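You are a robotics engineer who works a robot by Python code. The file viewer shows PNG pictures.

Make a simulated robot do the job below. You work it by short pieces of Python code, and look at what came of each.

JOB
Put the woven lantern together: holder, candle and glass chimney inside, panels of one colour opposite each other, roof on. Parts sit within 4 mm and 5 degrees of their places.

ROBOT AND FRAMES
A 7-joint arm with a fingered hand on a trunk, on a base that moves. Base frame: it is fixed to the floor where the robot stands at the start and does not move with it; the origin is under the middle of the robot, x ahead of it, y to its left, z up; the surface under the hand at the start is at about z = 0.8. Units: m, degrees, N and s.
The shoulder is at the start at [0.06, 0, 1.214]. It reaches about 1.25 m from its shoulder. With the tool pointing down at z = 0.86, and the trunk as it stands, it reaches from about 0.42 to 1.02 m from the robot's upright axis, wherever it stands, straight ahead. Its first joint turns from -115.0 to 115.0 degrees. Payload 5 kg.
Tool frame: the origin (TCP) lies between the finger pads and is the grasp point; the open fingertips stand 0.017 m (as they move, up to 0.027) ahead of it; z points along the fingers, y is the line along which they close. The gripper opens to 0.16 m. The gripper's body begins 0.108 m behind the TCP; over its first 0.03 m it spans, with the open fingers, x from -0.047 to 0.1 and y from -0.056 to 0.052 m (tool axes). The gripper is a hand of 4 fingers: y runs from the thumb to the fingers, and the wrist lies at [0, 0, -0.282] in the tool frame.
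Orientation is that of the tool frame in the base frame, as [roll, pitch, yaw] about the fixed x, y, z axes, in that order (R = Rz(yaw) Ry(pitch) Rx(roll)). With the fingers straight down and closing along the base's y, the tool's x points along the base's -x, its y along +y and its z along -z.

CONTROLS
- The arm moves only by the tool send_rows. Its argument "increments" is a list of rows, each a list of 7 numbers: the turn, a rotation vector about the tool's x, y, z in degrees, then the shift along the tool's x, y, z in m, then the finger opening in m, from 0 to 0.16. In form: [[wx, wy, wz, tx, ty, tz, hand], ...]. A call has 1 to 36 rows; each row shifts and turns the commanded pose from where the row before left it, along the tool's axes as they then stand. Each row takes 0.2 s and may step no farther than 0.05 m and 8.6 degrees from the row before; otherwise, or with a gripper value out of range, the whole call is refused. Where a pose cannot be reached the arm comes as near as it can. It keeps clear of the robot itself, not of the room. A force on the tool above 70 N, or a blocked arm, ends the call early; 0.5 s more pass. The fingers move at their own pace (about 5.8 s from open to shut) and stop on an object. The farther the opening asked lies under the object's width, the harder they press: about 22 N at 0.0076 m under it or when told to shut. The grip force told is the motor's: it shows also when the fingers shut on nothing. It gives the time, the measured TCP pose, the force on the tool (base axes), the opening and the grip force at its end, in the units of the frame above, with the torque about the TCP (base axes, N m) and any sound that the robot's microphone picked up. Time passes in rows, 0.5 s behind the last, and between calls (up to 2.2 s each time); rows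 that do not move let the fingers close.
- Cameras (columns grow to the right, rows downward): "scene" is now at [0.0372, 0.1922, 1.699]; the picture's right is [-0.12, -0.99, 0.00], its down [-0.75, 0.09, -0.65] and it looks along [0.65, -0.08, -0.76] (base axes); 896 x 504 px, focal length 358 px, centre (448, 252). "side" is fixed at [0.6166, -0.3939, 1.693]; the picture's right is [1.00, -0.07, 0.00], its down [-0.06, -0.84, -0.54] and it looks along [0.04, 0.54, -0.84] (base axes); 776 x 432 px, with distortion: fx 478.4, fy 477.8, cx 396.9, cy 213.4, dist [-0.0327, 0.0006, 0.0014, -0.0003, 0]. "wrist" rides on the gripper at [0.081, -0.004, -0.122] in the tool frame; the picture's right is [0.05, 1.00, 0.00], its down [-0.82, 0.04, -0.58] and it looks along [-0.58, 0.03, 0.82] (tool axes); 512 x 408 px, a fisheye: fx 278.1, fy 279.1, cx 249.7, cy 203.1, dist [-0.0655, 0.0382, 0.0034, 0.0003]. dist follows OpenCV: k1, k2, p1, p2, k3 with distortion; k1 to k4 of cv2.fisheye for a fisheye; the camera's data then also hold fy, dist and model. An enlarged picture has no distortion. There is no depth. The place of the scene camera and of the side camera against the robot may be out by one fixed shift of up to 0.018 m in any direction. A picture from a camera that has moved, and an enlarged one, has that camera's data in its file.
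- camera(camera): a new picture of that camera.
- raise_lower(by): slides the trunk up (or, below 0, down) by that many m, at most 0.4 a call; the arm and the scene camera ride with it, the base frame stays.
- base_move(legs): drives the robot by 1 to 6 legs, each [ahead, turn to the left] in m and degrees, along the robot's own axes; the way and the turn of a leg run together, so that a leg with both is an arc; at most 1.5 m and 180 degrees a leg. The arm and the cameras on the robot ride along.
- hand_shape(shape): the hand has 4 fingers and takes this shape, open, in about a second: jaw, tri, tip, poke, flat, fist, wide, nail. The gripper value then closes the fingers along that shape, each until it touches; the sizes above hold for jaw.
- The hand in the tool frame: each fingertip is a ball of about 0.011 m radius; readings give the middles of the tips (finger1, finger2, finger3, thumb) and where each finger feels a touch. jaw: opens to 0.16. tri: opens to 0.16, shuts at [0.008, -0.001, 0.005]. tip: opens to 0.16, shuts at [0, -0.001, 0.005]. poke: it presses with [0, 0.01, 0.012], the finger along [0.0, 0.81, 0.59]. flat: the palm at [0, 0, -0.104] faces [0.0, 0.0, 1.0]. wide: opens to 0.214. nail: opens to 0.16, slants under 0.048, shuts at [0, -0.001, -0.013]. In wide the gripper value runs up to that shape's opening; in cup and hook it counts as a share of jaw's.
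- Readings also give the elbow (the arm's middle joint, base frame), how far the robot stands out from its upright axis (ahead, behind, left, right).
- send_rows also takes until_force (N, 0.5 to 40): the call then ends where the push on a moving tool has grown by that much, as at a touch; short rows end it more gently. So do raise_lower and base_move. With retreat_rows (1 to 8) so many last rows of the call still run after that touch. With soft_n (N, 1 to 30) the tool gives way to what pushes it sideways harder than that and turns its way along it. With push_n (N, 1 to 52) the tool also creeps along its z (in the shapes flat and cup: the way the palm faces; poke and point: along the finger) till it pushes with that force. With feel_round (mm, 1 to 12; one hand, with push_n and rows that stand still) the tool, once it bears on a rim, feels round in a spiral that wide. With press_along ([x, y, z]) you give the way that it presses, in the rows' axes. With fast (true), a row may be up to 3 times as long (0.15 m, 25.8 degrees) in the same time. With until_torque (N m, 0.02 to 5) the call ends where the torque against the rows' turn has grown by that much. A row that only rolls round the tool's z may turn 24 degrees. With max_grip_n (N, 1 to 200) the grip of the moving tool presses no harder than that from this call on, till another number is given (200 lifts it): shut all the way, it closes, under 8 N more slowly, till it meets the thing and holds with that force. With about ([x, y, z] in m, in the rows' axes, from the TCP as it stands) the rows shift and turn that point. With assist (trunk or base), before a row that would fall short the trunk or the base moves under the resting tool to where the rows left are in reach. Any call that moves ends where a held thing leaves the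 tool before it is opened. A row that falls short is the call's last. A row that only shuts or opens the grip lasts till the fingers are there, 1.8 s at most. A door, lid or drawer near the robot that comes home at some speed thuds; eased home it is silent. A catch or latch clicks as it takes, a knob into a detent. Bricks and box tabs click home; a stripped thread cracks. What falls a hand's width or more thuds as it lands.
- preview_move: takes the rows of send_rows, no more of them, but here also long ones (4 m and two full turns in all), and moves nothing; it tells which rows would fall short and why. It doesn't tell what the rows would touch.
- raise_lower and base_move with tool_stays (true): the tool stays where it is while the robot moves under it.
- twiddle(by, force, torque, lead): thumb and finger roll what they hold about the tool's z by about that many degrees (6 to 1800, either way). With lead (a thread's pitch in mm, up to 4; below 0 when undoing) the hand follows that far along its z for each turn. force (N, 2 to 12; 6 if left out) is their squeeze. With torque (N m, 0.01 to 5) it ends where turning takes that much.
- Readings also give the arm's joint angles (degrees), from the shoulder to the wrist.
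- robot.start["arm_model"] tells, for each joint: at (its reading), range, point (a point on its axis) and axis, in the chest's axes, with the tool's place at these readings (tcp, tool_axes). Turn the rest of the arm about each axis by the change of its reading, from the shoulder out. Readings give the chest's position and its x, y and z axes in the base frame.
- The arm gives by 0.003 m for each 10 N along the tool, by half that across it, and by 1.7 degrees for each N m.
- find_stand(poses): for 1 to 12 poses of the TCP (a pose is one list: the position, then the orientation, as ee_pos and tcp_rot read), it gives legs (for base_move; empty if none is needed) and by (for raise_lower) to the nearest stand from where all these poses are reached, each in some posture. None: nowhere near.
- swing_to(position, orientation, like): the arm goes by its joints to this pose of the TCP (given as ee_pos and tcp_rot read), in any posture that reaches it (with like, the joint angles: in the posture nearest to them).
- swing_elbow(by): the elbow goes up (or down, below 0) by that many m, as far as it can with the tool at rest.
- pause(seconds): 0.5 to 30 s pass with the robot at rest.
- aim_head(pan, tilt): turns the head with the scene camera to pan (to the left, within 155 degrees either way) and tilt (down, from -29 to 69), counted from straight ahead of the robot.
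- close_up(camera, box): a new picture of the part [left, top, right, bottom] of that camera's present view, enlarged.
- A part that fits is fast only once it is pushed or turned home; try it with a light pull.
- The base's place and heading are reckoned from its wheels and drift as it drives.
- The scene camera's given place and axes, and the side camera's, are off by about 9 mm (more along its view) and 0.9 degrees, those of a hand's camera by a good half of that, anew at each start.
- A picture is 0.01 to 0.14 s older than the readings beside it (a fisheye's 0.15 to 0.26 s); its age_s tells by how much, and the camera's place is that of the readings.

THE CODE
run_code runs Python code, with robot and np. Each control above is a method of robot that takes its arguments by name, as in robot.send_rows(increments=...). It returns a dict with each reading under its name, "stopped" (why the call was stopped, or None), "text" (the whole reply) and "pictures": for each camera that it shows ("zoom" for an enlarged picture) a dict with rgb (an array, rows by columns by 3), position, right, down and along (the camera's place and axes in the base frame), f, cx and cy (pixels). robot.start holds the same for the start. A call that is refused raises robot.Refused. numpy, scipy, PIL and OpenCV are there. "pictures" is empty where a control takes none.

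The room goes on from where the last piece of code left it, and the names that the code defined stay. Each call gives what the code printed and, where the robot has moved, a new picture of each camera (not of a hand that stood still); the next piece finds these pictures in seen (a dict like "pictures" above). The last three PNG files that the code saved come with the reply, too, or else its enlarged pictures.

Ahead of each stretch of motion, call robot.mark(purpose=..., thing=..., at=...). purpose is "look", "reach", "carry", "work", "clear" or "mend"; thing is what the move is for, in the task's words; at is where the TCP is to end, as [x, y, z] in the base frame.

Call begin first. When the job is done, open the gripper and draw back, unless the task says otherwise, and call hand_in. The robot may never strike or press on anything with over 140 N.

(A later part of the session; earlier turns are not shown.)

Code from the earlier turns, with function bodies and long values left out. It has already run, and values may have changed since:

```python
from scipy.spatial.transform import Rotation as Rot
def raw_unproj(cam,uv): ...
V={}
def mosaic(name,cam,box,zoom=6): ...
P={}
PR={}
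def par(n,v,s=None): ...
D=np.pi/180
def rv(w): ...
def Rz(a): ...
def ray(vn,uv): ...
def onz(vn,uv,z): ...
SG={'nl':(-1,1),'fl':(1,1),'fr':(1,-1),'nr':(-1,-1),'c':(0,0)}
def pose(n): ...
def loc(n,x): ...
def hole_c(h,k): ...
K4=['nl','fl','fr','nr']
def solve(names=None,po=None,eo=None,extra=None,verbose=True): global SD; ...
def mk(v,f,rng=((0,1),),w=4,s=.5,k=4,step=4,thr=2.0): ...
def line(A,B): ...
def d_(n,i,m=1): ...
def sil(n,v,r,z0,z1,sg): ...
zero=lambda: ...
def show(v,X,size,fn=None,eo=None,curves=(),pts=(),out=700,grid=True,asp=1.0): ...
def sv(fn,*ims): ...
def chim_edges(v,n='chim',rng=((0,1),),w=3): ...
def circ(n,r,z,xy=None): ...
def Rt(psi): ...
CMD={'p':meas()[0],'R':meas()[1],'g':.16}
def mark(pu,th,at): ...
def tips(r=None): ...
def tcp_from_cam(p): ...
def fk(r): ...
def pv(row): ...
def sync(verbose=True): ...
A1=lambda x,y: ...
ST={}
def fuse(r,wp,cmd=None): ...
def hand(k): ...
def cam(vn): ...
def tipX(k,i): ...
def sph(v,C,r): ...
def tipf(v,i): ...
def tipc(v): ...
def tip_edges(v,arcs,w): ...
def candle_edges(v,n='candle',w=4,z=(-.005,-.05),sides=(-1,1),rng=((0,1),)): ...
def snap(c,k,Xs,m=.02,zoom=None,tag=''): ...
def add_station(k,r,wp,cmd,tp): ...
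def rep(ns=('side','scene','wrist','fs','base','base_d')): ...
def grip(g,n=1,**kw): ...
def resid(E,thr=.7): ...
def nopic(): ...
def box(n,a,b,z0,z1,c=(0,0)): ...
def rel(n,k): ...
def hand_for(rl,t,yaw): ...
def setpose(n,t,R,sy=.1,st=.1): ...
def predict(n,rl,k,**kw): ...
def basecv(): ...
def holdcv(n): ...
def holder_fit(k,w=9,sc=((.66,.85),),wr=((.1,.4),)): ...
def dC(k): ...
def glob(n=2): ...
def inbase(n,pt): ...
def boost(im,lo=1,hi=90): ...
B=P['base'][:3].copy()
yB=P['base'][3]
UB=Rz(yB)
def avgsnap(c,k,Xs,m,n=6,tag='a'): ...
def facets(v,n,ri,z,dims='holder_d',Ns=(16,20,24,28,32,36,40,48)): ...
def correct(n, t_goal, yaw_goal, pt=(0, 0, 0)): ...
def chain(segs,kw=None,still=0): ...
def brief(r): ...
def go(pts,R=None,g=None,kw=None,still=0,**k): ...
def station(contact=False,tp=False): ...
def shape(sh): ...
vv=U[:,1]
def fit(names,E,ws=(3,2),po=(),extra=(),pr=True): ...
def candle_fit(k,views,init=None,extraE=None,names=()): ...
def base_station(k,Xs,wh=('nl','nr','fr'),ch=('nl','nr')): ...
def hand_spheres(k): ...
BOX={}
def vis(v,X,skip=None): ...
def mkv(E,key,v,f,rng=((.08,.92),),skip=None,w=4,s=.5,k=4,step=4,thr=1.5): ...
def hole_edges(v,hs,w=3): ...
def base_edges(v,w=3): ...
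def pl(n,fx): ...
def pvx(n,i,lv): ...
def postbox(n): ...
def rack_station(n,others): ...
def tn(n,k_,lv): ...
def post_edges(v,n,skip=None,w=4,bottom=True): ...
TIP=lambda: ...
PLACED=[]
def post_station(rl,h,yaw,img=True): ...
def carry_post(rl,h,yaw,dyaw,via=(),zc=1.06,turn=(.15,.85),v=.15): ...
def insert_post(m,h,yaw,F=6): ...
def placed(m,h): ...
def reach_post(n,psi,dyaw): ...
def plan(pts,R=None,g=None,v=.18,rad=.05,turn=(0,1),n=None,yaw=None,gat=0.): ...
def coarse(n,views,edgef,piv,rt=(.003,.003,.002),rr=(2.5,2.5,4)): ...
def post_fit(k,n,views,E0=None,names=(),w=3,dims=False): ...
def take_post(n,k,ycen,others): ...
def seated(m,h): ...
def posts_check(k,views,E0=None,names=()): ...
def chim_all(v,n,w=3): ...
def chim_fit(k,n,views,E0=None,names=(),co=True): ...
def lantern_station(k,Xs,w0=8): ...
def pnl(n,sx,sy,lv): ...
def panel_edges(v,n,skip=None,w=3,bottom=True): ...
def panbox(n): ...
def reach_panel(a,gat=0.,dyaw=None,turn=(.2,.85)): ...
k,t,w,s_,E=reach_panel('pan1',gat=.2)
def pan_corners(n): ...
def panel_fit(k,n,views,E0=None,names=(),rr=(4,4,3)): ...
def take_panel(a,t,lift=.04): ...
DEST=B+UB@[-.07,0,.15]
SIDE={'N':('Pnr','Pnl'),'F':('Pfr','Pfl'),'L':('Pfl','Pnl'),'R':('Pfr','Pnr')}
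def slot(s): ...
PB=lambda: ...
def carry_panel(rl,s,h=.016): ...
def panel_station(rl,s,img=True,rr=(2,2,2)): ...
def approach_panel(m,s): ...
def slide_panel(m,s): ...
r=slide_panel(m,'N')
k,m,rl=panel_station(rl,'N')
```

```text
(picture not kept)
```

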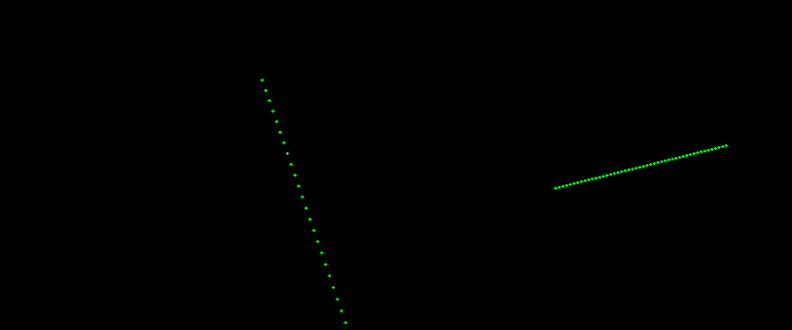

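```python
def setpose(n,t,R,sy=.1,st=.1):
    z=R[:,2]; ax=np.cross([0,0,1.],z); a=np.linalg.norm(ax); w=ax*(np.arcsin(a)/a if a>1e-9 else 1); Q=rv(w).T@R
    par(n,np.r_[t,np.arctan2(Q[1,0],Q[0,0]),w[:2]],[.003,.003,.003,sy,st,st])
def put(s):
    c,yw=slot(s); n='Q'+s; par(n,np.r_[c[:2],B[2]+.165,yw,0,0],[.002,.002,.01,.05,.05,.05]); BOX[n]=panbox(n)
    mark('clear','panel',[CMD['p'][0],CMD['p'][1],1.06]); grip(.024,1)
def hang(rl,tilt=.064):
    dR=rv([tilt-rl[1][1,2],0,0]); c=np.array([0,0,.005]); return c+dR@(rl[0]-c),dR@rl[1]
def approach_panel(m,s,gain=.7):
    c,yw=slot(s); z=(loc(m,PB())-c)[2]; p1,R1=correct(m,c+[0,0,z-.004],yw,PB())
    p1[:2]=CMD['p'][:2]+gain*(p1-CMD['p'])[:2]; R1=rv(gain*Rot.from_matrix(R1@CMD['R'].T).as_rotvec())@CMD['R']
    return chain([dict(pts=[p1],R=R1,n=2,v=.025),dict(pts=[p1-[0,0,z-.008]],v=.025)],kw=dict(until_force=3))
put('N')
k,t,w,s_,E=reach_panel('pan2')
DEST=B+UB@[0,-.07,.15]
k,m,rl=take_panel('pan2',t,0); rl=hang(rl); print(rl[1][:,2]); assert abs(rl[1][1,2]-.064)<.005
mark('carry','panel',DEST)
r=carry_panel(rl,'R',.024)
k,m,rl=panel_station(rl,'R')
```

```text
t 171.3 pos [0.7294, -0.1144, 0.9795] rot [176.2, -0.1, 100.7] F [-0.05, 0.08, 0.06] T [0.03, -0.01, 0.0] open 0.0219 grip 0.0 
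t 175.3 pos [0.7405, 0.2163, 0.9958] rot [-180.0, 0.0, 100.0] F [0.8, 0.4, -0.6] T [-0.03, -0.02, 0.02] open 0.0236 grip 0.3 
  station 45 cmd [0.7397 0.2149 0.9951] tips [[30, 24, 7], [0, 23, 7], [-30, 23, 7], [0, -26, 5]]
cost 20.2 n 267
  grip point in tool [-0.5257 -0.2197 41.3445] hand-cmd [ 0.3374  0.4614 -0.4702]
t 176.4 pos [0.7402, 0.2143, 0.9575] rot [-179.8, 0.1, 99.8] F [0.1, -0.2, -0.5] T [-0.02, 0.01, 0.0] open 0.0177 grip 0.0 
t 178.0 pos [0.74, 0.2146, 0.9578] rot [180.0, 0.0, 99.9] F [-0.09, 0.02, 0.21] T [-0.01, -0.05, 0.0] open 0.003 grip 15.1 
  touch [[29.9, 3.9, 4.7], [0.6, 2.4, 5.7], [-29.3, 2.5, 5.7], [-0.3, -2.6, 4.0]]
  station 46 cmd [0.7397 0.2145 0.9581] tips [[30, 12, 6], [0, 12, 6], [-30, 12, 6], [0, -12, 4]]
cost 34.4 n 791
  pan_46 [0.7408 0.2142 0.9744] [ 9.73 -0.15  2.08] sd [0.11 0.32 0.43] [0.05 0.05 0.04]
  in tool [  0.0093   0.8002 -16.906 ] axis [-0.0045  0.036  -0.9993] yaw 89.84
[-0.0045  0.064  -0.9979]
t 183.8 pos [0.8131, -0.1698, 1.1716] rot [176.5, 0.0, -169.8] F [1.3, -0.5, -0.8] T [-0.03, -0.01, 0.0] open 0.0031 grip 14.2 
  touch [[29.0, 2.9, 5.3], [0.4, 3.0, 4.8], [-29.8, 2.1, 5.0], [-0.2, -3.1, 4.1]]
  station 47 cmd [ 0.8121 -0.1691  1.1722] tips [[30, 12, 6], [0, 12, 6], [-30, 12, 6], [0, -12, 4]]
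cost 188.2 n 2683
  pan_47 [ 0.8121 -0.1689  1.1887] [100.11  -0.97  -0.02] sd [0.07 0.05 0.11] [0.03 0.02 0.03]
  in tool [ -0.0097   1.5445 -16.5765] axis [-0.0026  0.0811 -0.9967] yaw 90.1
  BOTTOM-slot (across,along,z) [-2.9484  0.4824 23.9851] yaw err -0.57 hand-cmd [ 0.0758 -0.3092 -0.1055]
at 184 s; pictures: scene, wrist, side, a.png
```

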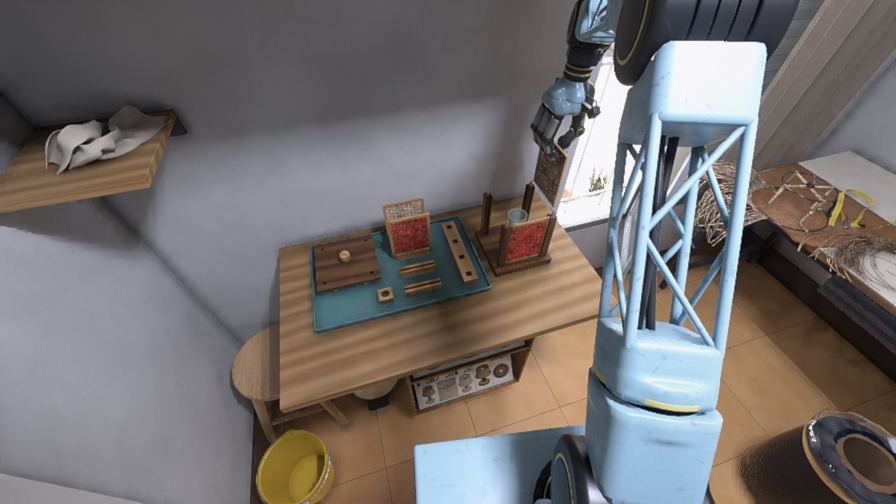

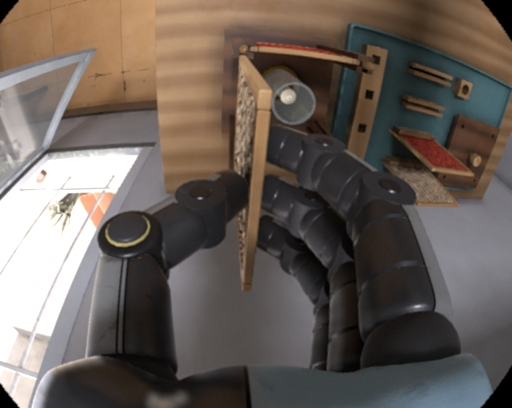

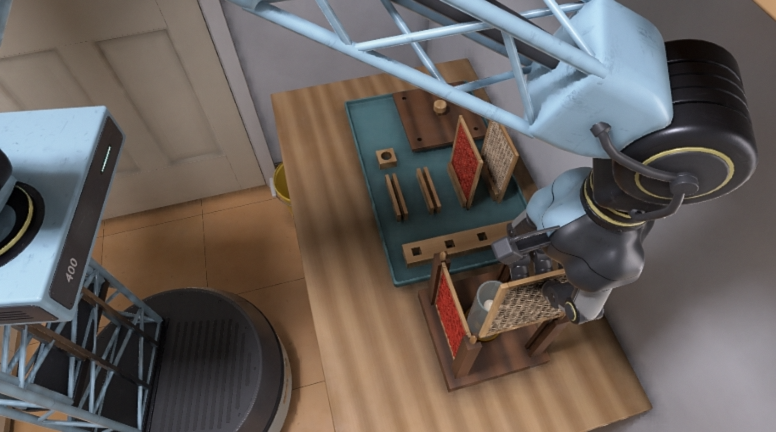

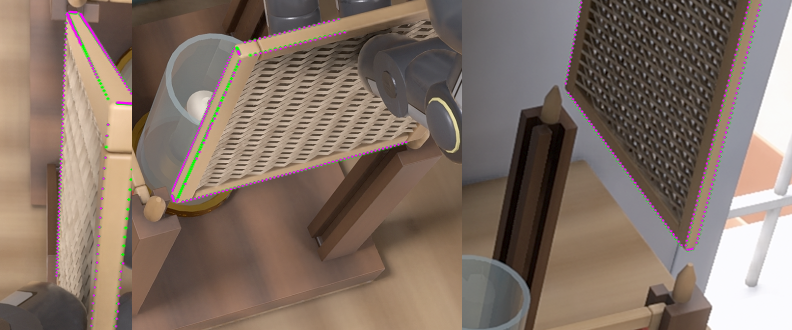

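```python
def recheck(k,m):
    BOX['_h']=lambda:(lambda b:(b[0],b[1],b[2]+[.002,0,0]))(panbox(m)())
    vs=[c+str(k) for c in 'WSC']; E=base_edges(vs[2]); E.update(base_edges(vs[0])); posts_check(k,vs,E,['d_C%d'%k]); BOX.pop('_h')
def panel_in(k,m,rl,s):
    recheck(k,m)
    r=approach_panel(m,s); k,m,rl=panel_station(rl,s,False,rr=(1,1,1))
    assert r['stopped'] is None
    r=slide_panel(m,s); k,m,rl=panel_station(rl,s,False,rr=(1,1,1)); return k,m,rl
k,m,rl=panel_in(k,m,rl,'R')
```

```text
Pfr top-hole [  0.4   0.  169.5] yaw 0.4
  Pnl top-hole [  0.2   0.6 169.4] yaw -180.0
  Pfl top-hole [  0.4   0.5 169.3] yaw 89.4
  Pnr top-hole [ -0.   -0.3 169.5] yaw -90.1
t 185.5 pos [0.8107, -0.1692, 1.1506] rot [175.5, 0.3, -169.3] F [0.1, 0.2, -0.5] T [-0.02, -0.04, 0.03] open 0.0031 grip 15.4 
  touch [[29.6, 2.4, 4.9], [-0.3, 2.9, 4.9], [-31.0, 3.6, 5.5], [0.0, -2.9, 4.0]]
  station 48 cmd [ 0.8122 -0.1688  1.1521] tips [[30, 12, 6], [0, 12, 6], [-30, 12, 6], [0, -12, 4]]
cost 161.4 n 2557
  pan_48 [ 0.8117 -0.1685  1.1682] [100.5    0.    -0.25] sd [0.07 0.05 0.12] [0.03 0.02 0.03]
  in tool [ -0.136    1.4221 -15.5974] axis [-0.0016  0.0782 -0.9969] yaw 90.19
  BOTTOM-slot (across,along,z) [ 0.2742 -0.3534  3.5095] yaw err -0.28 hand-cmd [-0.4582  0.1092  0.3841]
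t 194.5 pos [0.8138, -0.1696, 0.9796] rot [175.7, 0.3, -168.8] F [0.2, -0.1, 2.6] T [0.01, 0.03, 0.01] open 0.0025 grip 15.1 STOPPED stopped in row 32: the force on the tool changed by as much as was asked; the commanded pose now lies on the row's line, as far along as the tool got
  touch [[29.9, 3.0, 4.3], [0.0, 2.9, 5.0], [-30.1, 3.2, 4.8], [0.2, -2.8, 5.0]]
  station 49 cmd [ 0.8128 -0.1694  0.9788] tips [[30, 12, 6], [0, 12, 6], [-30, 11, 6], [0, -13, 4]]
cost 92.4 n 1914
  pan_49 [ 0.8114 -0.1695  0.9954] [100.82   0.56  -0.81] sd [2.94 0.57 0.26] [0.09 0.09 0.46]
  in tool [  1.5274   1.2448 -17.2341] axis [ 0.0097  0.0709 -0.9974] yaw 90.43
  BOTTOM-slot (across,along,z) [   0.6174   -1.7782 -169.2274] yaw err 0.05 hand-cmd [ 0.2674  0.3083 -0.6489]
at 195 s; pictures: scene, wrist, side, n.png
```

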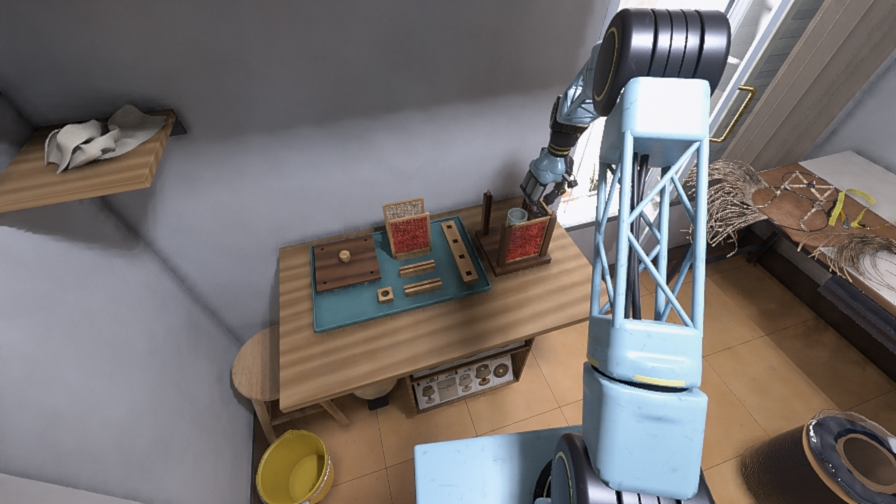

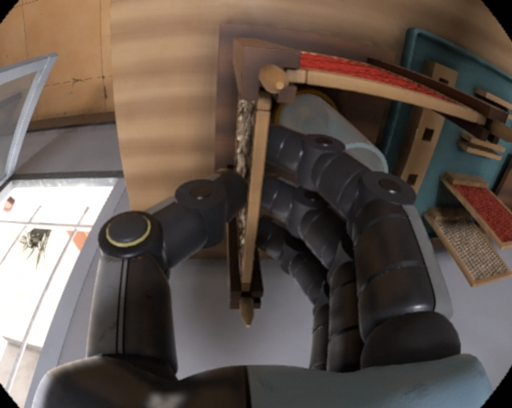

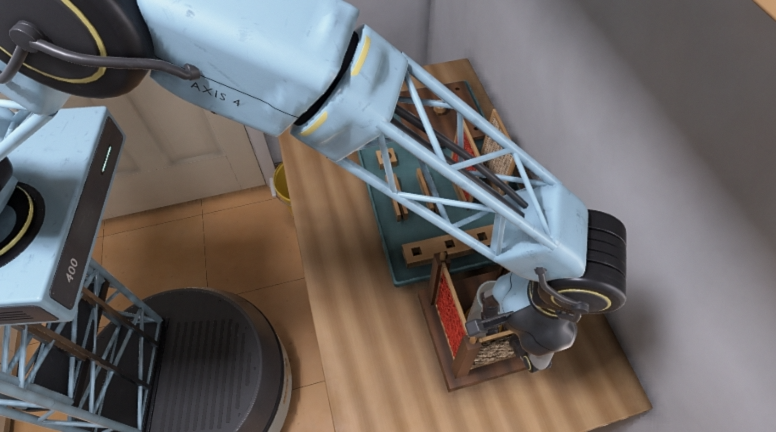

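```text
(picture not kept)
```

```python
put('R')
k,t,w,s_,E=reach_panel('pan3')
DEST=B+UB@[.07,0,.15]
k,m,rl=take_panel('pan3',t,0); rl=hang(rl,.078)
mark('carry','panel',DEST)
r=carry_panel(rl,'F',.024); assert r['stopped'] is None
k,m,rl=panel_station(rl,'F')
assert np.linalg.norm((loc(m,PB())-slot('F')[0])[:2])<.005 and SD[m][:3].max()<.0004
k,m,rl=panel_in(k,m,rl,'F')
```

```text
t 195.9 pos [0.8137, -0.1696, 0.9792] rot [175.6, 0.3, -168.7] F [-0.07, 0.03, 0.74] T [0.0, 0.01, -0.02] open 0.025 grip 0.1 
t 200.6 pos [0.8118, 0.2265, 0.9951] rot [-179.9, -0.1, 99.9] F [-0.3, 0.6, 0.3] T [0.0, 0.02, -0.02] open 0.0255 grip 0.1 
  station 50 cmd [0.8119 0.2269 0.9951] tips [[30, 23, 7], [0, 23, 6], [-30, 23, 7], [0, -26, 4]]
cost 16.6 n 262
  grip point in tool [-0.1785  0.0826 41.4606] hand-cmd [ 0.0532  0.2789 -0.3486]
t 201.8 pos [0.8123, 0.2271, 0.9564] rot [-179.9, -0.1, 99.9] F [-0.3, -0.1, 0.1] T [-0.02, -0.05, -0.01] open 0.0196 grip 0.1 
t 203.5 pos [0.8123, 0.2271, 0.9564] rot [-179.9, -0.1, 99.9] F [0.08, -0.05, 0.13] T [0.0, -0.07, 0.0] open 0.0031 grip 15.3 
  touch [[29.7, 3.2, 5.0], [-0.3, 2.1, 6.1], [-30.4, 1.8, 6.2], [0.1, -3.9, 4.3]]
  station 51 cmd [0.8117 0.227  0.9581] tips [[30, 11, 6], [0, 11, 6], [-30, 11, 6], [0, -13, 4]]
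cost 36.4 n 808
  pan_51 [0.8114 0.2269 0.9739] [ 9.53 -0.01  1.34] sd [0.14 0.32 0.42] [0.06 0.06 0.05]
  in tool [  0.0617  -0.7401 -16.1052] axis [-0.0007  0.026  -0.9997] yaw 90.37
t 208.3 pos [0.8704, -0.0877, 1.1724] rot [175.6, 0.4, 100.9] F [0.2, 0.2, -0.4] T [0.02, -0.01, -0.01] open 0.0031 grip 15.0 
  touch [[30.0, 3.1, 4.7], [0.1, 1.9, 5.7], [-29.5, 1.9, 5.5], [0.6, -3.9, 3.6]]
  station 52 cmd [ 0.8692 -0.0862  1.1726] tips [[30, 11, 6], [0, 11, 6], [-30, 10, 6], [0, -13, 4]]
cost 164.0 n 2480
  pan_52 [ 0.8693 -0.0872  1.1879] [ 9.96  0.   -1.07] sd [0.06 0.07 0.09] [0.03 0.03 0.03]
  in tool [ -0.2415  -0.1836 -15.9178] axis [-0.0017  0.0571 -0.9984] yaw 90.79
  BOTTOM-slot (across,along,z) [ 3.9707 -1.3257 23.3971] yaw err -0.67 hand-cmd [ 1.4071 -0.5911 -0.4909]
  Pfr top-hole [  0.4  -0.  169.6] yaw 0.0
  Pnl top-hole [  0.    0.4 169.5] yaw -180.1
  Pfl top-hole [  0.4   0.6 169.4] yaw 89.7
  Pnr top-hole [ -0.1  -0.2 169.3] yaw -89.9
t 210.0 pos [0.8677, -0.0846, 1.1522] rot [176.1, 0.2, 101.3] F [0.4, 0.2, -0.9] T [0.01, 0.02, -0.05] open 0.0031 grip 15.3 
  touch [[29.6, 3.1, 5.0], [0.0, 1.7, 5.3], [-29.7, 1.8, 4.7], [0.0, -4.4, 3.3]]
  station 53 cmd [ 0.8683 -0.0859  1.1533] tips [[30, 11, 6], [0, 11, 6], [-30, 10, 6], [0, -13, 4]]
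cost 154.9 n 2528
  pan_53 [ 0.868  -0.0866  1.1679] [10.48  0.04 -0.64] sd [0.06 0.07 0.11] [0.03 0.03 0.03]
  in tool [ -0.4184  -0.1509 -16.3525] axis [-0.0024  0.0563 -0.9984] yaw 90.8
  BOTTOM-slot (across,along,z) [ 1.6343 -0.173   3.2062] yaw err -0.17 hand-cmd [ 0.8293 -0.1241 -1.7482]
t 219.0 pos [0.8689, -0.0846, 0.9801] rot [177.0, -0.2, 101.8] F [0.1, 0.5, 1.0] T [0.02, -0.05, -0.03] open 0.0026 grip 14.1 STOPPED stopped in row 32: the force on the tool changed by as much as was asked; the commanded pose now lies on the row's line, as far along as the tool got
  touch [[29.9, 3.3, 4.5], [0.6, 1.9, 5.7], [-30.5, 1.6, 5.1], [-0.5, -3.8, 3.8]]
  station 54 cmd [ 0.8686 -0.0851  0.9795] tips [[30, 11, 6], [0, 11, 6], [-30, 10, 6], [0, -14, 4]]
cost 161.5 n 1877
  pan_54 [ 0.8689 -0.0878  0.9943] [10.95  1.45 -0.95] sd [0.57 2.94 0.18] [0.09 0.27 0.07]
  in tool [ -2.4877  -0.1404 -15.2598] axis [-0.0202  0.0314 -0.9993] yaw 90.8
  BOTTOM-slot (across,along,z) [   3.9658    2.315  -170.3483] yaw err 0.31 hand-cmd [ 0.7359 -0.0786 -0.5008]
at 219 s; pictures: scene, wrist, side, a.png, n.png
```

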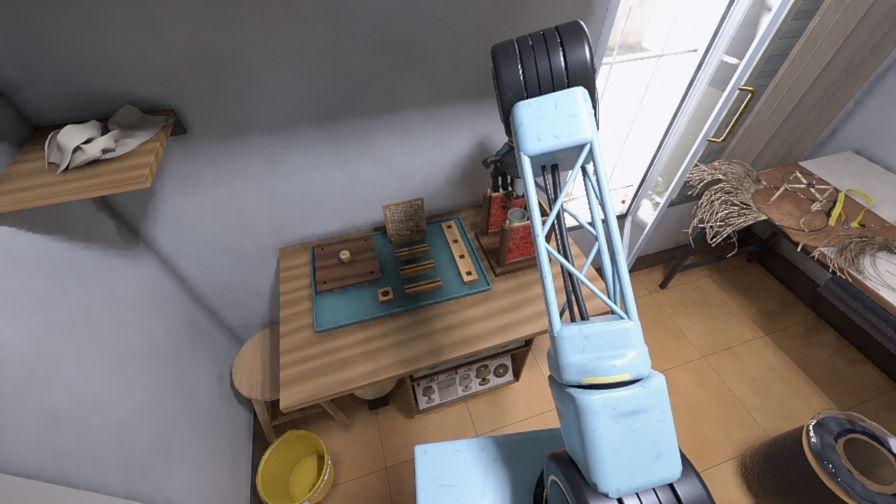

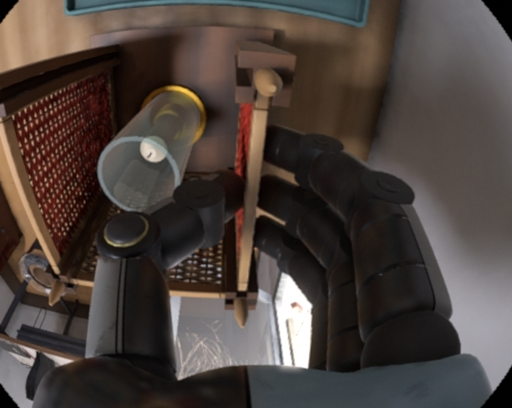

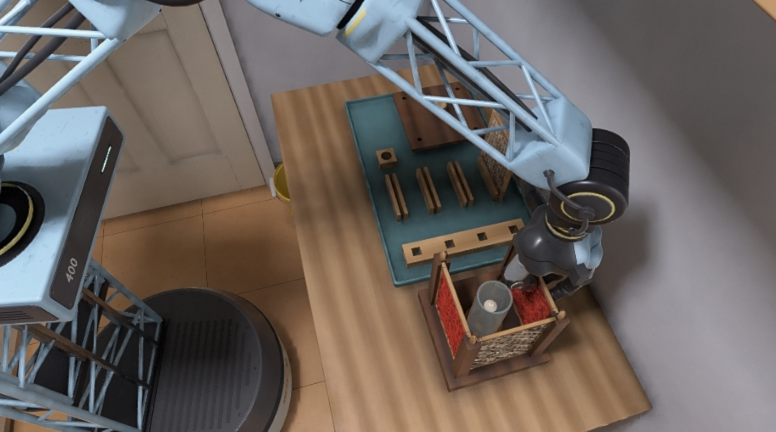

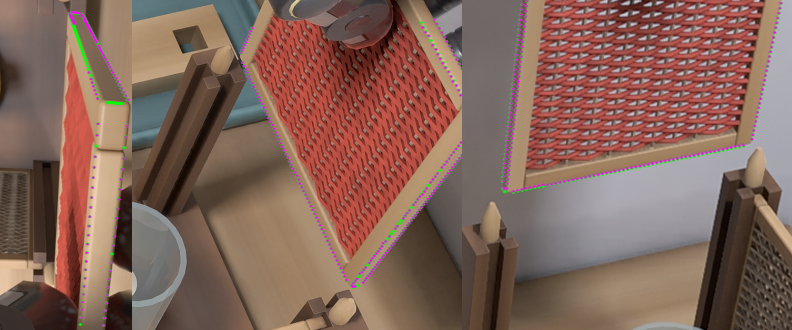

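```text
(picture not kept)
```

```python
def rawray(c,vn,uv): n=raw_unproj(c,[uv])[0]; return ray(vn,n*V[vn]['f']+[V[vn]['cx'],V[vn]['cy']])
o1,d1=ray('S0',(552,20))
for uv in[(103,198),(170,262),(240,337)]:
    o2,d2=rawray('scene','C0',uv); s=np.linalg.solve(np.c_[d1[:2],-d2[:2]],(o2-o1)[:2]); X=o1+s[0]*d1; print('corner',X[:2],(X-P['pan4'][:3])@UB[:,0])
print('table edge from pan4',[(onz('S0',a,.8045)-P['pan4'][:3])@UB[:,0] for a in[(806,3),(1415,1140)]])
p,R=hand(54)
for uv in[(387,187),(412,193)]:
    o,d=rawray('wrist','W54',uv); o=(o-p)@R; d=d@R; print('knuckle',o+d*(.0435-o[0])/d[0])
```

```text
corner [0.8417 0.9969] 0.0978147375842337
corner [0.8381 0.9751] 0.09022199254632024
corner [0.8374 0.971 ] 0.08880970269631307
table edge from pan4 [np.float64(0.09506102573084396), np.float64(0.09717618109360271)]
knuckle [ 0.0435  0.045  -0.0526]
knuckle [ 0.0435  0.0552 -0.0551]
at 219 s; pictures: none, as the robot has not moved
```

```python
put('F')
_Rt=Rt
Rt=lambda psi: rv(-2.3*D*vv)@_Rt(psi)
k,t,w,s_,E=reach_panel('pan4')
Rt=_Rt
t=t-(hand(k)[1].T@[0,0,-.037])*[1,1,0]; print(t)
DEST=B+UB@[0,.07,.15]
k,m,rl=take_panel('pan4',t,0); rl=hang(rl,.072)
mark('carry','panel',DEST)
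r=carry_panel(rl,'L',.024); assert r['stopped'] is None
k,m,rl=panel_station(rl,'L',False)
assert np.linalg.norm((loc(m,PB())-slot('L')[0])[:2])<.005 and SD[m][:3].max()<.0004
k,m,rl=panel_in(k,m,rl,'L')
```

```text
t 220.5 pos [0.8688, -0.0843, 0.9797] rot [177.0, -0.2, 101.8] F [0.31, -0.39, 0.69] T [0.0, -0.01, 0.0] open 0.0235 grip 0.1 
t 224.7 pos [0.8823, 0.2408, 0.9953] rot [177.6, 0.1, 99.6] F [0.3, 0.4, 0.0] T [-0.01, 0.02, -0.01] open 0.0254 grip 0.1 
  station 55 cmd [0.8841 0.2397 0.995 ] tips [[30, 23, 6], [0, 23, 6], [-30, 24, 7], [0, -25, 4]]
cost 19.8 n 279
  grip point in tool [-1.3702 -1.8357 41.2359] hand-cmd [-0.4893  1.4831 -0.618 ]
[-0.0014 -0.0002  0.0412]
t 225.9 pos [0.8828, 0.2394, 0.958] rot [177.6, 0.1, 99.6] F [-0.3, -0.1, 0.1] T [0.0, -0.01, 0.01] open 0.0178 grip 0.2 
t 227.7 pos [0.8829, 0.2394, 0.9577] rot [177.6, 0.1, 99.7] F [0.01, -0.11, -0.02] T [-0.01, -0.01, -0.02] open 0.0015 grip 15.2 
  touch [[30.6, 1.5, 5.9], [-0.2, 2.5, 6.4], [-30.4, 3.2, 4.7], [0.8, -3.9, 4.2]]
  station 56 cmd [0.8841 0.2388 0.958 ] tips [[30, 10, 7], [0, 11, 6], [-30, 11, 6], [0, -14, 4]]
cost 46.4 n 786
  pan_56 [0.8833 0.2392 0.9739] [10.34 -0.26  1.26] sd [0.18 0.33 0.42] [0.06 0.06 0.05]
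  in tool [  0.3408   0.184  -16.6061] axis [ 0.0018  0.0655 -0.9978] yaw 89.07
t 233.0 pos [0.7853, -0.0298, 1.1709] rot [175.9, -0.2, -170.4] F [-0.2, 0.6, -0.8] T [0.0, 0.01, -0.01] open 0.0015 grip 14.9 
  touch [[30.1, 0.2, 5.7], [-0.1, 2.2, 7.0], [-30.9, 2.5, 4.6], [-0.4, -4.6, 4.7]]
  station 57 cmd [ 0.7866 -0.0296  1.1719] tips [[30, 10, 6], [0, 11, 6], [-30, 11, 6], [0, -14, 4]]
cost 178.6 n 2330
  pan_57 [ 0.7862 -0.0299  1.1867] [100.65  -0.32   0.47] sd [0.07 0.06 0.1 ] [0.02 0.03 0.03]
  in tool [ -0.0564   0.3351 -16.9108] axis [-0.0027  0.0796 -0.9968] yaw 88.91
  BOTTOM-slot (across,along,z) [-0.0169  1.4351 22.1298] yaw err -0.08 hand-cmd [-0.7254  0.5182 -2.0375]
  Pfr top-hole [  0.4  -0.1 169.6] yaw -0.1
  Pnl top-hole [  0.    0.4 169.6] yaw -179.9
  Pfl top-hole [  0.2   0.5 169.5] yaw 90.0
  Pnr top-hole [ -0.3  -0.2 169.7] yaw -89.7
t 234.8 pos [0.7861, -0.03, 1.1537] rot [176.0, 0.5, -169.9] F [-0.3, 1.1, -0.5] T [-0.03, -0.02, -0.02] open 0.0015 grip 14.8 
  touch [[30.3, 1.2, 5.9], [-0.5, 1.4, 5.9], [-30.6, 2.1, 5.4], [0.1, -4.0, 5.1]]
  station 58 cmd [ 0.7867 -0.03    1.1537] tips [[30, 10, 6], [0, 11, 6], [-30, 11, 6], [0, -14, 4]]
cost 144.6 n 2272
  pan_58 [ 0.7863 -0.0298  1.1693] [101.29  -0.42  -0.39] sd [0.07 0.06 0.09] [0.02 0.03 0.03]
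  in tool [  0.4244   0.1545 -16.8101] axis [-0.0028  0.0809 -0.9967] yaw 88.82
  BOTTOM-slot (across,along,z) [-0.575  -1.229   4.6191] yaw err 0.58 hand-cmd [-0.0153  1.4277 -1.2001]
t 243.8 pos [0.7859, -0.0298, 0.9791] rot [175.3, 0.1, -170.4] F [-0.5, 0.5, 0.9] T [-0.05, 0.0, 0.02] open 0.0015 grip 14.8 STOPPED stopped in row 32: the force on the tool changed by as much as was asked; the commanded pose now lies on the row's line, as far along as the tool got
  touch [[30.0, 0.7, 6.0], [-0.4, 2.3, 4.5], [-30.8, 3.0, 4.9], [0.3, -4.3, 5.4]]
  station 59 cmd [ 0.7862 -0.03    0.9787] tips [[30, 10, 6], [0, 11, 6], [-30, 11, 6], [0, -13, 4]]
cost 90.3 n 1548
  pan_59 [ 0.7834 -0.0308  0.9956] [101.     0.13  -0.45] sd [2.94 0.57 0.16] [0.07 0.06 0.26]
  in tool [  2.3254   0.4719 -17.9057] axis [ 0.0061  0.0799 -0.9968] yaw 88.58
  BOTTOM-slot (across,along,z) [   0.4082    1.3713 -169.1078] yaw err 0.3 hand-cmd [-0.6723  0.5343 -0.9654]
at 244 s; pictures: scene, wrist, side, a.png, n.png
```

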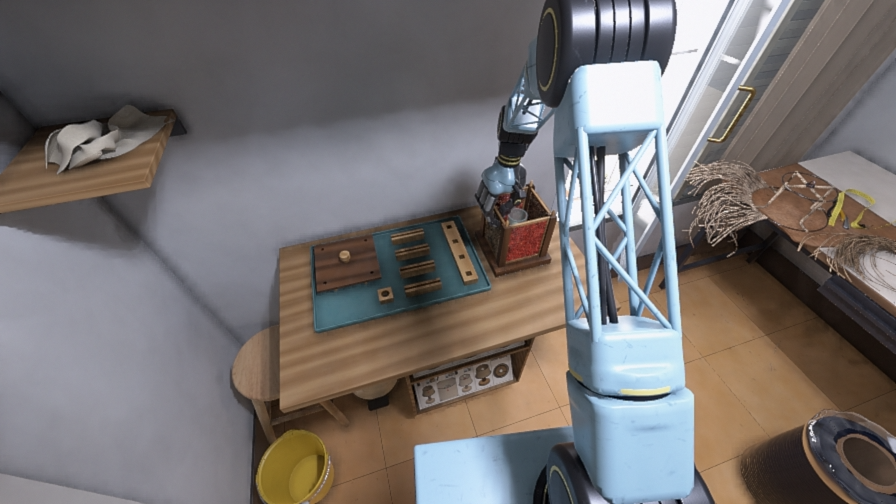

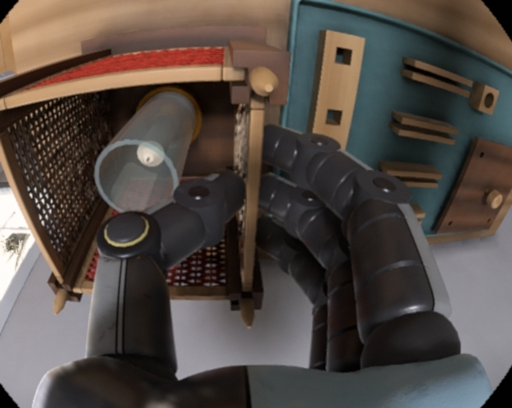

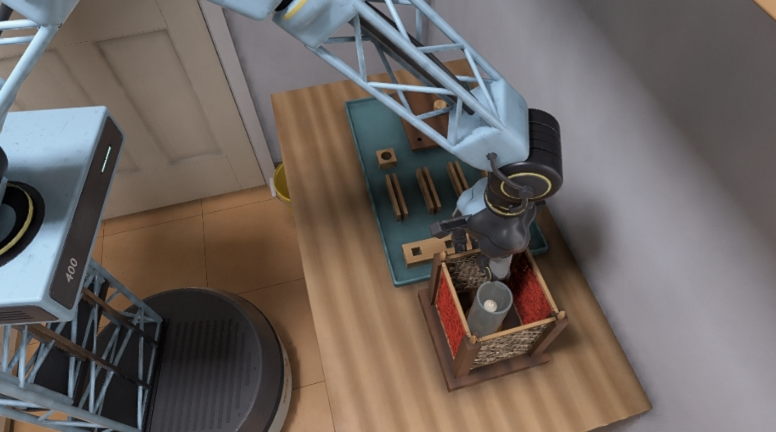

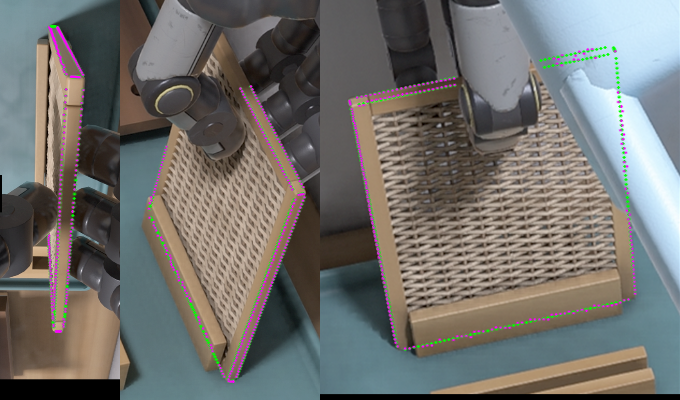

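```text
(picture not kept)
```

```python
par('knob_d',[.0145,.016,.028,.0085,.011],.003) # head r, head bottom, head top (under chamfer), neck r, roof thickness
E={}
for v,rg in(('S0',(.55,.92)),('C0',(.38,.72)),('W0',(.38,.72)),('W2b',(.33,.62))):
    E[v,0]=mk(v,circ('roof',d_('knob_d',0),d_('knob_d',1)),(rg,),w=7,k=6)
    for sg in(-1,1): E[v,sg,1]=mk(v,sil('roof',v,d_('knob_d',0),lambda:.018,lambda:.027,sg),w=5)
    if v!='W2b': E[v,2]=mk(v,circ('roof',d_('knob_d',3),zero),((rg[0]+.05,rg[1]-.05),),w=3,k=6,thr=1)
cb=lambda k_:(lambda:loc('roof',np.r_[np.array(SG[k_])*P['roof_d'][0],-P['knob_d'][4]]))
E['th']=mk('C0',line(cb('nr'),cb('nl')),((.03,.2),(.3,.55)),w=5); E['th2']=mk('S0',line(cb('nr'),cb('fr')),((.02,.1),(.36,.52)),w=5)
fit(['knob_d'],E,ws=(4,3))
sv('a',*[show(v,loc('roof',[0,0,.015]),.055,eo=E.values(),out=250,grid=False) for v in('S0','C0','W2b')],show('C0',loc('roof',[-.095,-.07,-.01]),.07,eo=E.values(),out=250,grid=False))
```

```text
cost 12.1 n 225
  knob_d [0.0151 0.0151 0.028  0.0087 0.0095] [0.     0.0001 0.003  0.0001 0.0001]
at 244 s; pictures: a.png
```

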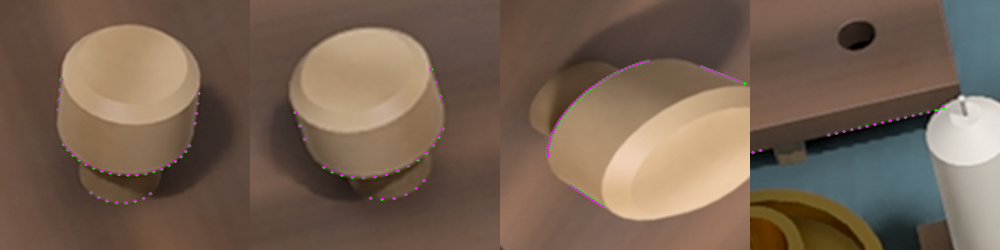

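```python
put('L'); go([[CMD['p'][0],CMD['p'][1],1.07]],v=.15)
RF=P['roof'][:3].copy(); mark('reach','roof',RF+[0,0,.023])
shape('tip'); CMD['p'],CMD['R'],_=sync(False)
go([[RF[0],RF[1]-.2,1.07],[RF[0],RF[1],.96],RF+[0,0,.045]],Rt(9.7),.046,v=.15,rad=[.1,.06])
def roof_all(v,n,w=3,knob=True):
    E={}; a=lambda:P['roof_d'][0]; t,R=pose(n); o=(cam(v)[0]-t)@R; dist=np.linalg.norm(o)
    c=lambda k_,lv:(lambda:loc(n,np.r_[np.array(SG[k_])*a(),-lv*.0098]))
    BOX['_k']=lambda:(loc(n,[0,0,.016]),pose(n)[1],np.array([.015,.015,.015]))
    for i in range(4):
        p_,q_=K4[i],K4[(i+1)%4]; fr=(o[:2]@((np.array(SG[p_])+SG[q_])/2)-a())/dist
        mkv(E,(v,n,'t',i),v,line(c(p_,0),c(q_,0)),((.03,.97),),w=w,k=6)
        if fr>.15: mkv(E,(v,n,'b',i),v,line(c(p_,1),c(q_,1)),((.03,.97),),w=w,k=3)
        mkv(E,(v,n,'h',i),v,circ(n,d_('roof_d',1),zero,lambda h=p_:np.array(SG[h])*P['base_d'][1]),((0,1),),w=w,k=6,step=2)
    BOX.pop('_k')
    if knob and v[0]=='W': mkv(E,(v,n,'k'),v,circ(n,d_('knob_d',0),d_('knob_d',1)),((.38,.68),),w=w,k=6)
    return E
def roof_pts(n): return [loc(n,np.r_[np.array(SG[q])*.095,0]) for q in K4]+[loc(n,[0,0,.03])]
def roof_snaps(k,n,more=()):
    w='W%d'%k; mosaic(w,'wrist',[20,0,492,330],zoom=3)['st']=k
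    return [w]+[snap(c,k,roof_pts(n)+list(more),.04) for c in('side','scene')]
k=station(); al=[hole_c(h,'c')()+[0,0,z] for h in K4 for z in(0,.19)]
vs=roof_snaps(k,'roof',al); E=roof_all(vs[0],'roof',w=10); E.update(roof_all(vs[2],'roof')); fit(['h%d'%k,'d_C%d'%k],E,ws=(7,4,2))
print('knob in tool',(loc('roof',[0,0,.018])-hand(k)[0])@hand(k)[1]*1000,(hand(k)[0]-CMD['p'])*1000)
E2=posts_check(k,vs[1:],base_edges(vs[2]),['d_C%d'%k])
sv('a',show(vs[0],RF+[0,0,.02],.08,eo=E.values(),curves=tipc(vs[0]),out=330,grid=False),show(vs[1],B+[0,0,.09],.28,out=330,grid=False))
```

```text
t 245.2 pos [0.7859, -0.0298, 0.9789] rot [175.3, 0.0, -170.4] F [0.11, -0.08, 0.46] T [0.03, -0.02, 0.01] open 0.0229 grip 0.0 
t 246.3 pos [0.7854, -0.032, 1.0714] rot [175.3, 0.1, -170.4] F [0.6, 0.6, 0.2] T [0.01, 0.0, 0.01] open 0.0232 grip 0.0 
t 247.2 pos [0.7854, -0.0315, 1.0709] rot [175.3, 0.0, -170.4] F [0.0, 0.1, 0.3] T [0.03, 0.0, -0.01] open 0.1597 grip 0.0 
t 252.0 pos [0.7888, 0.4328, 0.8785] rot [179.9, 0.0, -170.4] F [-0.9, -0.4, -0.8] T [0.0, 0.03, 0.01] open 0.047 grip 0.1 
  station 60 cmd [0.7888 0.4344 0.8781] tips [[30, 123, -13], [0, 33, 6], [-30, 123, -13], [0, -36, 4]]
cost 25.4 n 659
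knob in tool [ 0.0522  0.3288 28.4936] [-0.0596 -0.3523  1.8941]
  Pfr top-hole [  0.4  -0.1 169.5] yaw 0.1
  Pnl top-hole [ -0.    0.4 169.6] yaw -180.0
  Pfl top-hole [  0.3   0.6 169.4] yaw 89.8
  Pnr top-hole [ -0.1  -0.1 169.6] yaw -89.5
at 252 s; pictures: scene, wrist, side, a.png
```

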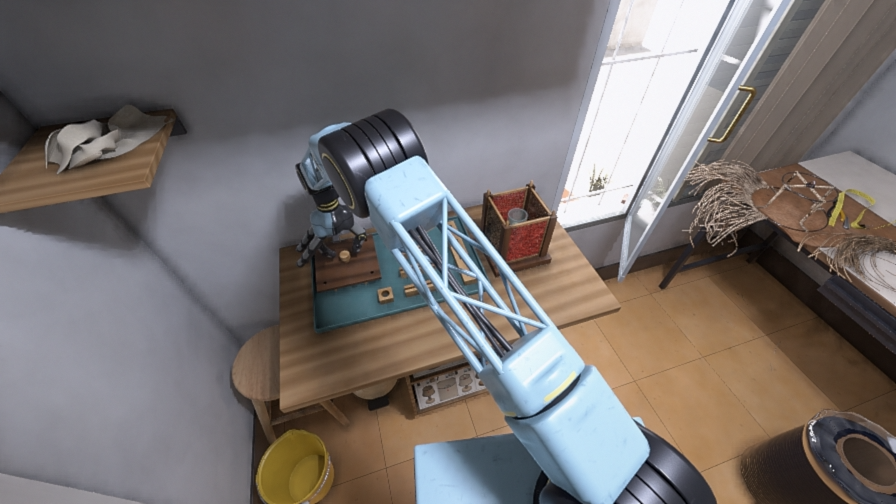

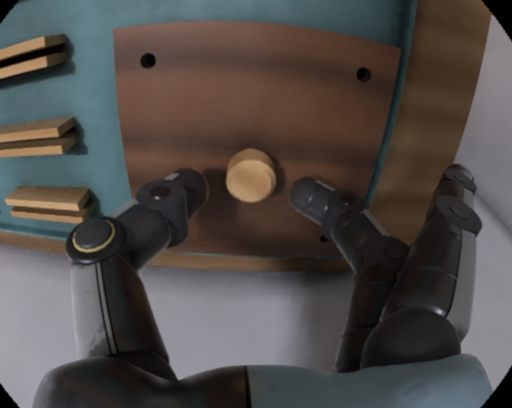

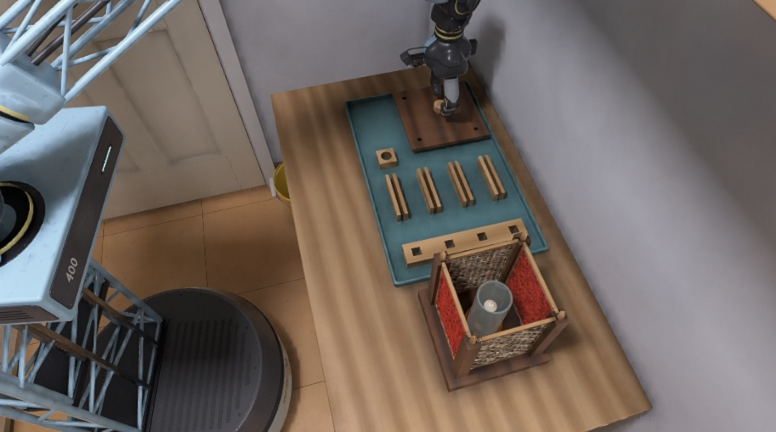

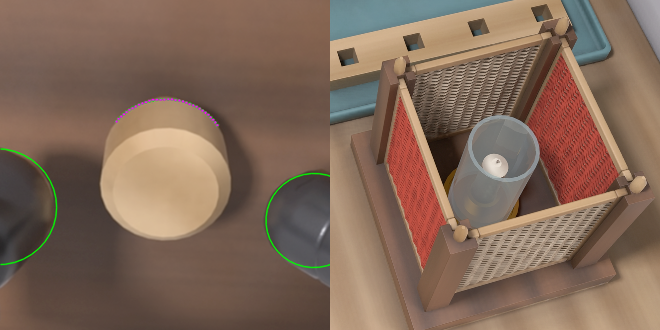

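```python
E=chim_edges('S60','chimB'); E.update(chim_edges('C60','chimB',rng=((-.3,.3),))); E.update({kk:e for kk,e in chim_all('W59','chimB',5).items()}); E.update({('c',v):mk(v,circ('candleB',d_('candle_d',0),zero),w=4,k=8) for v in('S60',)})
PR['candleB']=(P['candleB'].copy(),np.array([.01,.01,.0005,.001,.005,.005])); fit(['chimB','candleB'],E,pr=False); print('chim',inbase('chimB',[0,0,0]),P['chimB'][4:]/D,'candle',inbase('candleB',[0,0,0]))
QN=['QN','QR','QF','QL']; E={}
for q in QN:
    PR[q]=(P[q].copy(),np.array([.002,.002,.01,.05,.003,.003]))
    for v in('S60','C60'): E.update(panel_edges(v,q,q))
fit(QN,E,pr=False)
for q in QN: print(q,inbase(q,[0,0,0]).round(1))
r=go([CMD['p']+[0,0,-.0225]],g=.040,v=.04)
k=station(); w='W%d'%k; mosaic(w,'wrist',[60,20,450,260],zoom=3)['st']=k
E=roof_all(w,'roof',w=10); fit(['h%d'%k],E,ws=(7,4,2)); t=(loc('roof',[0,0,.018])-hand(k)[0])@hand(k)[1]; print('knob in tool',t*1000); nopic()
assert abs(t[0])<.0007
r=grip(0.,3,max_grip_n=20)
def roof_fit(k,n,vs,E0=None,names=(),rr=(3,3,3)):
    E=dict(E0 or {}); coarse(n,vs,lambda v:roof_all(v,n),hand(k)[0],rr=rr)
    for v in vs: E.update(roof_all(v,n,w=5 if v[0]=='W' else 4))
    fit([n]+list(names),E,ws=(4,3,2)); rl=rel(n,k)
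    print('  in tool',rl[0]*1000,'axis',rl[1][:,2],'yaw',round(np.arctan2(rl[1][1,0],rl[1][0,0])/D,2)); return E,rl
k0=k; k=station(); P['h%d'%k][3:]=hand(k0)[0]-ST[k]['p']; n='roof%d'%k; par(n,np.r_[P['roof'],0,0],[1,1,1,.1,.1,.1]); vs=roof_snaps(k,n); E,rl0=roof_fit(k,n,vs,{},['h%d'%k,'d_C%d'%k])
assert r['grip_force']>12 and abs(rl0[0][0])<.002
mark('carry','roof',B+[0,0,.203])
r=go([CMD['p']+[0,0,.008]],v=.02,still=2)
k0=k; k=station(); P['h%d'%k]=P['h%d'%k0].copy(); n='roof%d'%k; predict(n,rl0,k); vs=roof_snaps(k,n); E,rl=roof_fit(k,n,vs,{},['h%d'%k,'d_C%d'%k])
sv('a',*[show(v,loc(n,[0,0,.015]),s,eo=E.values(),out=300,grid=False) for v,s in zip(vs,(.07,.22,.22))])
```

```text
chim [ -0.2351  -0.3838 129.2722] [-0.0932  0.1304] candle [ 0.5669  0.5495 87.4012]
QN [-70.6  -0.1 165.7]
QR [  0.2 -69.6 165.6]
QF [ 70.8   0.3 165.4]
QL [  0.1  70.8 165.5]
t 253.3 pos [0.7901, 0.4334, 0.8553] rot [179.8, 0.0, -170.4] F [-0.7, 1.1, 0.3] T [0.0, 0.01, -0.02] open 0.0392 grip 0.1 
  station 61 cmd [0.7887 0.4343 0.8559] tips [[30, 120, -11], [0, 30, 6], [-30, 122, -12], [0, -33, 4]]
cost 20.7 n 346
knob in tool [ 0.3806 -0.6077  4.0736]
t 255.6 pos [0.7902, 0.4337, 0.8556] rot [179.8, 0.0, -170.4] F [-0.08, -0.09, 0.09] T [-0.04, -0.07, 0.05] open 0.0257 grip 20.1 
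  touch [None, [1.7, 14.8, 5.9], None, [-0.5, -15.6, 4.2]]
  station 62 cmd [0.7888 0.4343 0.8559] tips [[30, 101, 2], [0, 23, 6], [-30, 101, 3], [0, -24, 4]]
cost 31.1 n 1078
  roof62 [0.7886 0.4337 0.8339] [ 9.83 -0.16 -0.02] sd [0.07 0.29 0.29] [0.04 0.05 0.05]
  in tool [ 0.4103 -0.3322 21.1221] axis [ 0.0006  0.0035 -1.    ] yaw 179.7
t 256.7 pos [0.789, 0.4331, 0.8645] rot [179.8, 0.0, -170.4] F [-0.29, 0.05, -1.64] T [0.0, 0.01, -0.04] open 0.0257 grip 19.9 
  touch [None, [1.0, 15.5, 6.5], None, [0.1, -15.2, 3.7]]
  station 63 cmd [0.7888 0.4343 0.8639] tips [[30, 101, 2], [0, 23, 6], [-30, 101, 3], [0, -24, 4]]
cost 30.1 n 1041
  roof63 [0.7887 0.4338 0.8433] [ 9.91 -0.1   0.03] sd [0.07 0.29 0.29] [0.04 0.05 0.05]
  in tool [ 0.4123 -0.1802 20.8226] axis [-0.0024  0.0027 -1.    ] yaw 179.63
at 257 s; pictures: scene, wrist, side, n.png, a.png
```

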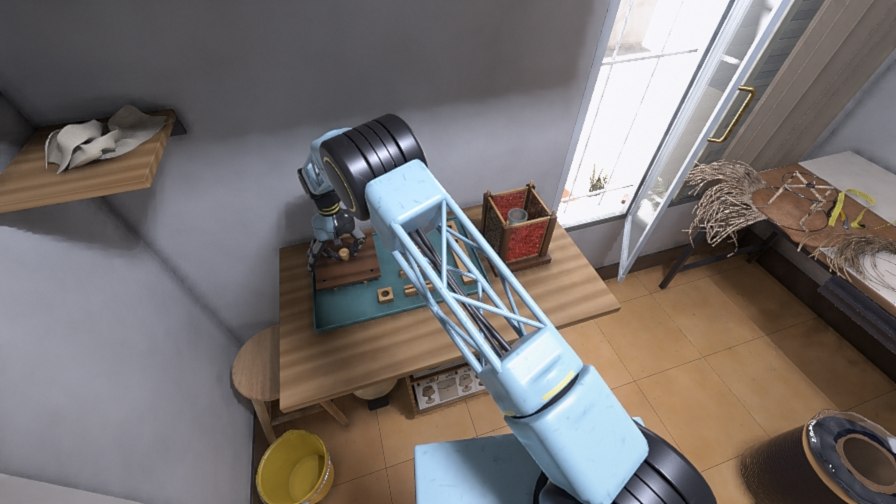

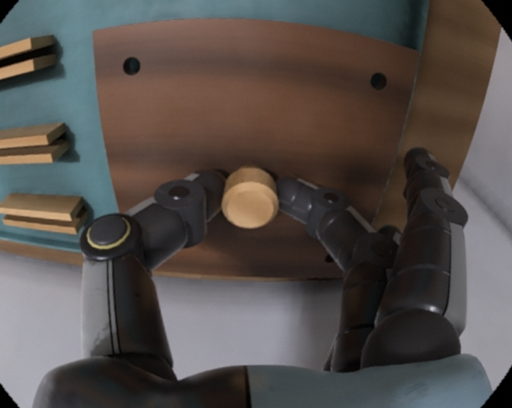

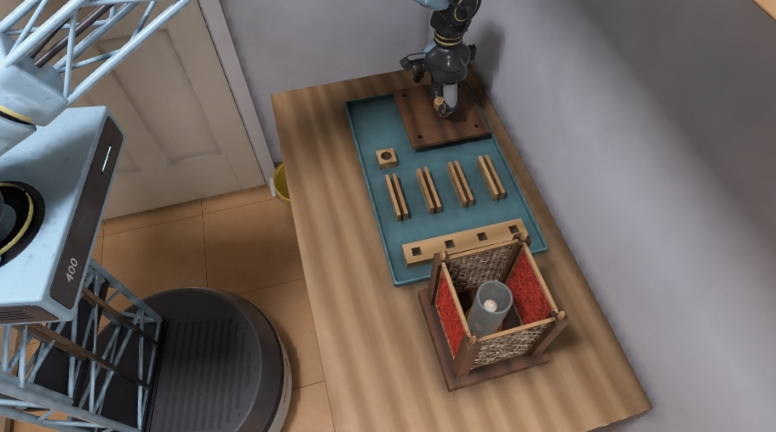

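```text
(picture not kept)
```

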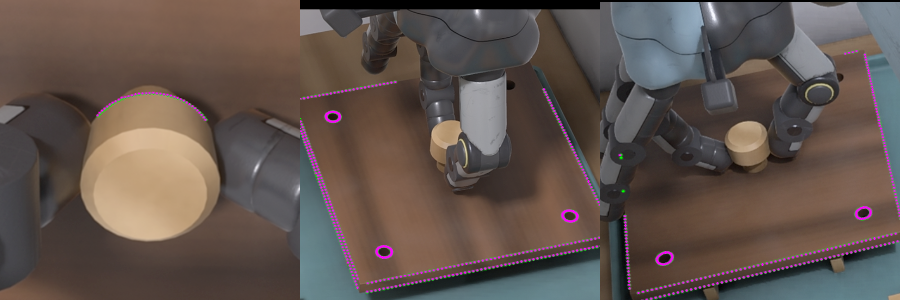

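```python
TOPC=np.mean([P[q][:3] for q in PLACED],0)
dd=np.array([(P[q][:3]-TOPC)@UB for q in PLACED]); nn=np.array([SG[q[1:]] for q in PLACED])*.07
yT=yB+np.sum(nn[:,0]*dd[:,1]-nn[:,1]*dd[:,0])/np.sum(nn**2); print(TOPC,yT/D)
pt,Rg=hand_for(rl,TOPC+[0,0,.02+.006+.01],yT); p0=CMD['p']
r=go([[p0[0],p0[1],.93],[.793,.21,1.09],[pt[0],pt[1],1.09],pt],Rg,v=.14,rad=[.05,.1,.025])
def roof_station(rl):
    k=station(); n='roof%d'%k; predict(n,rl,k); vs=roof_snaps(k,n,al)
    BOX['_r']=lambda:(loc(n,[0,0,-.005]),pose(n)[1],np.array([.098,.098,.007]))
    E=base_edges(vs[2])
    for q in PLACED: E.update(post_edges(vs[2],q,q,w=3))
    BOX.pop('_r'); fit(['d_C%d'%k],E,pr=False)
    E,rl=roof_fit(k,n,vs,E,['h%d'%k,'d_C%d'%k],rr=(2,2,2))
    for q in PLACED: print('  hole-post',q,((loc(n,np.r_[np.array(SG[q[1:]])*P['base_d'][1],-.01])-P[q][:3])@UB*1000).round(1))
    sv('a',*[show(v,loc(n,[0,0,-.01]),.25,eo=[e for kk,e in E.items() if kk[1]==n],out=380,grid=False) for v in vs[1:]]); return k,n,rl
k,n,rl=roof_station(rl)
```

```text
[ 0.7992 -0.0997  0.9991] 10.666546275736748
t 262.8 pos [0.8005, -0.1013, 1.0571] rot [179.7, -0.1, -169.4] F [-0.4, -0.5, -2.5] T [0.0, 0.01, 0.01] open 0.0257 grip 20.0 
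  touch [None, [1.6, 15.7, 5.7], None, [0.3, -14.5, 4.4]]
  station 64 cmd [ 0.7995 -0.0998  1.0558] tips [[30, 101, 2], [0, 23, 6], [-30, 101, 3], [0, -24, 4]]
cost 82.1 n 1792
  roof64 [ 0.7991 -0.1009  1.0344] [10.5  -0.31 -0.12] sd [0.04 0.04 0.1 ] [0.03 0.04 0.04]
  in tool [ 0.269  -0.3799 21.2672] axis [-0.0002  0.0073 -1.    ] yaw 179.69
  hole-post Pfr [-0.7 -1.1 25.8]
  hole-post Pnl [ 0.1 -1.3 24.7]
  hole-post Pfl [-0.3 -1.8 25.1]
  hole-post Pnr [-0.2 -0.7 25.6]
at 263 s; pictures: scene, wrist, side, a.png
```

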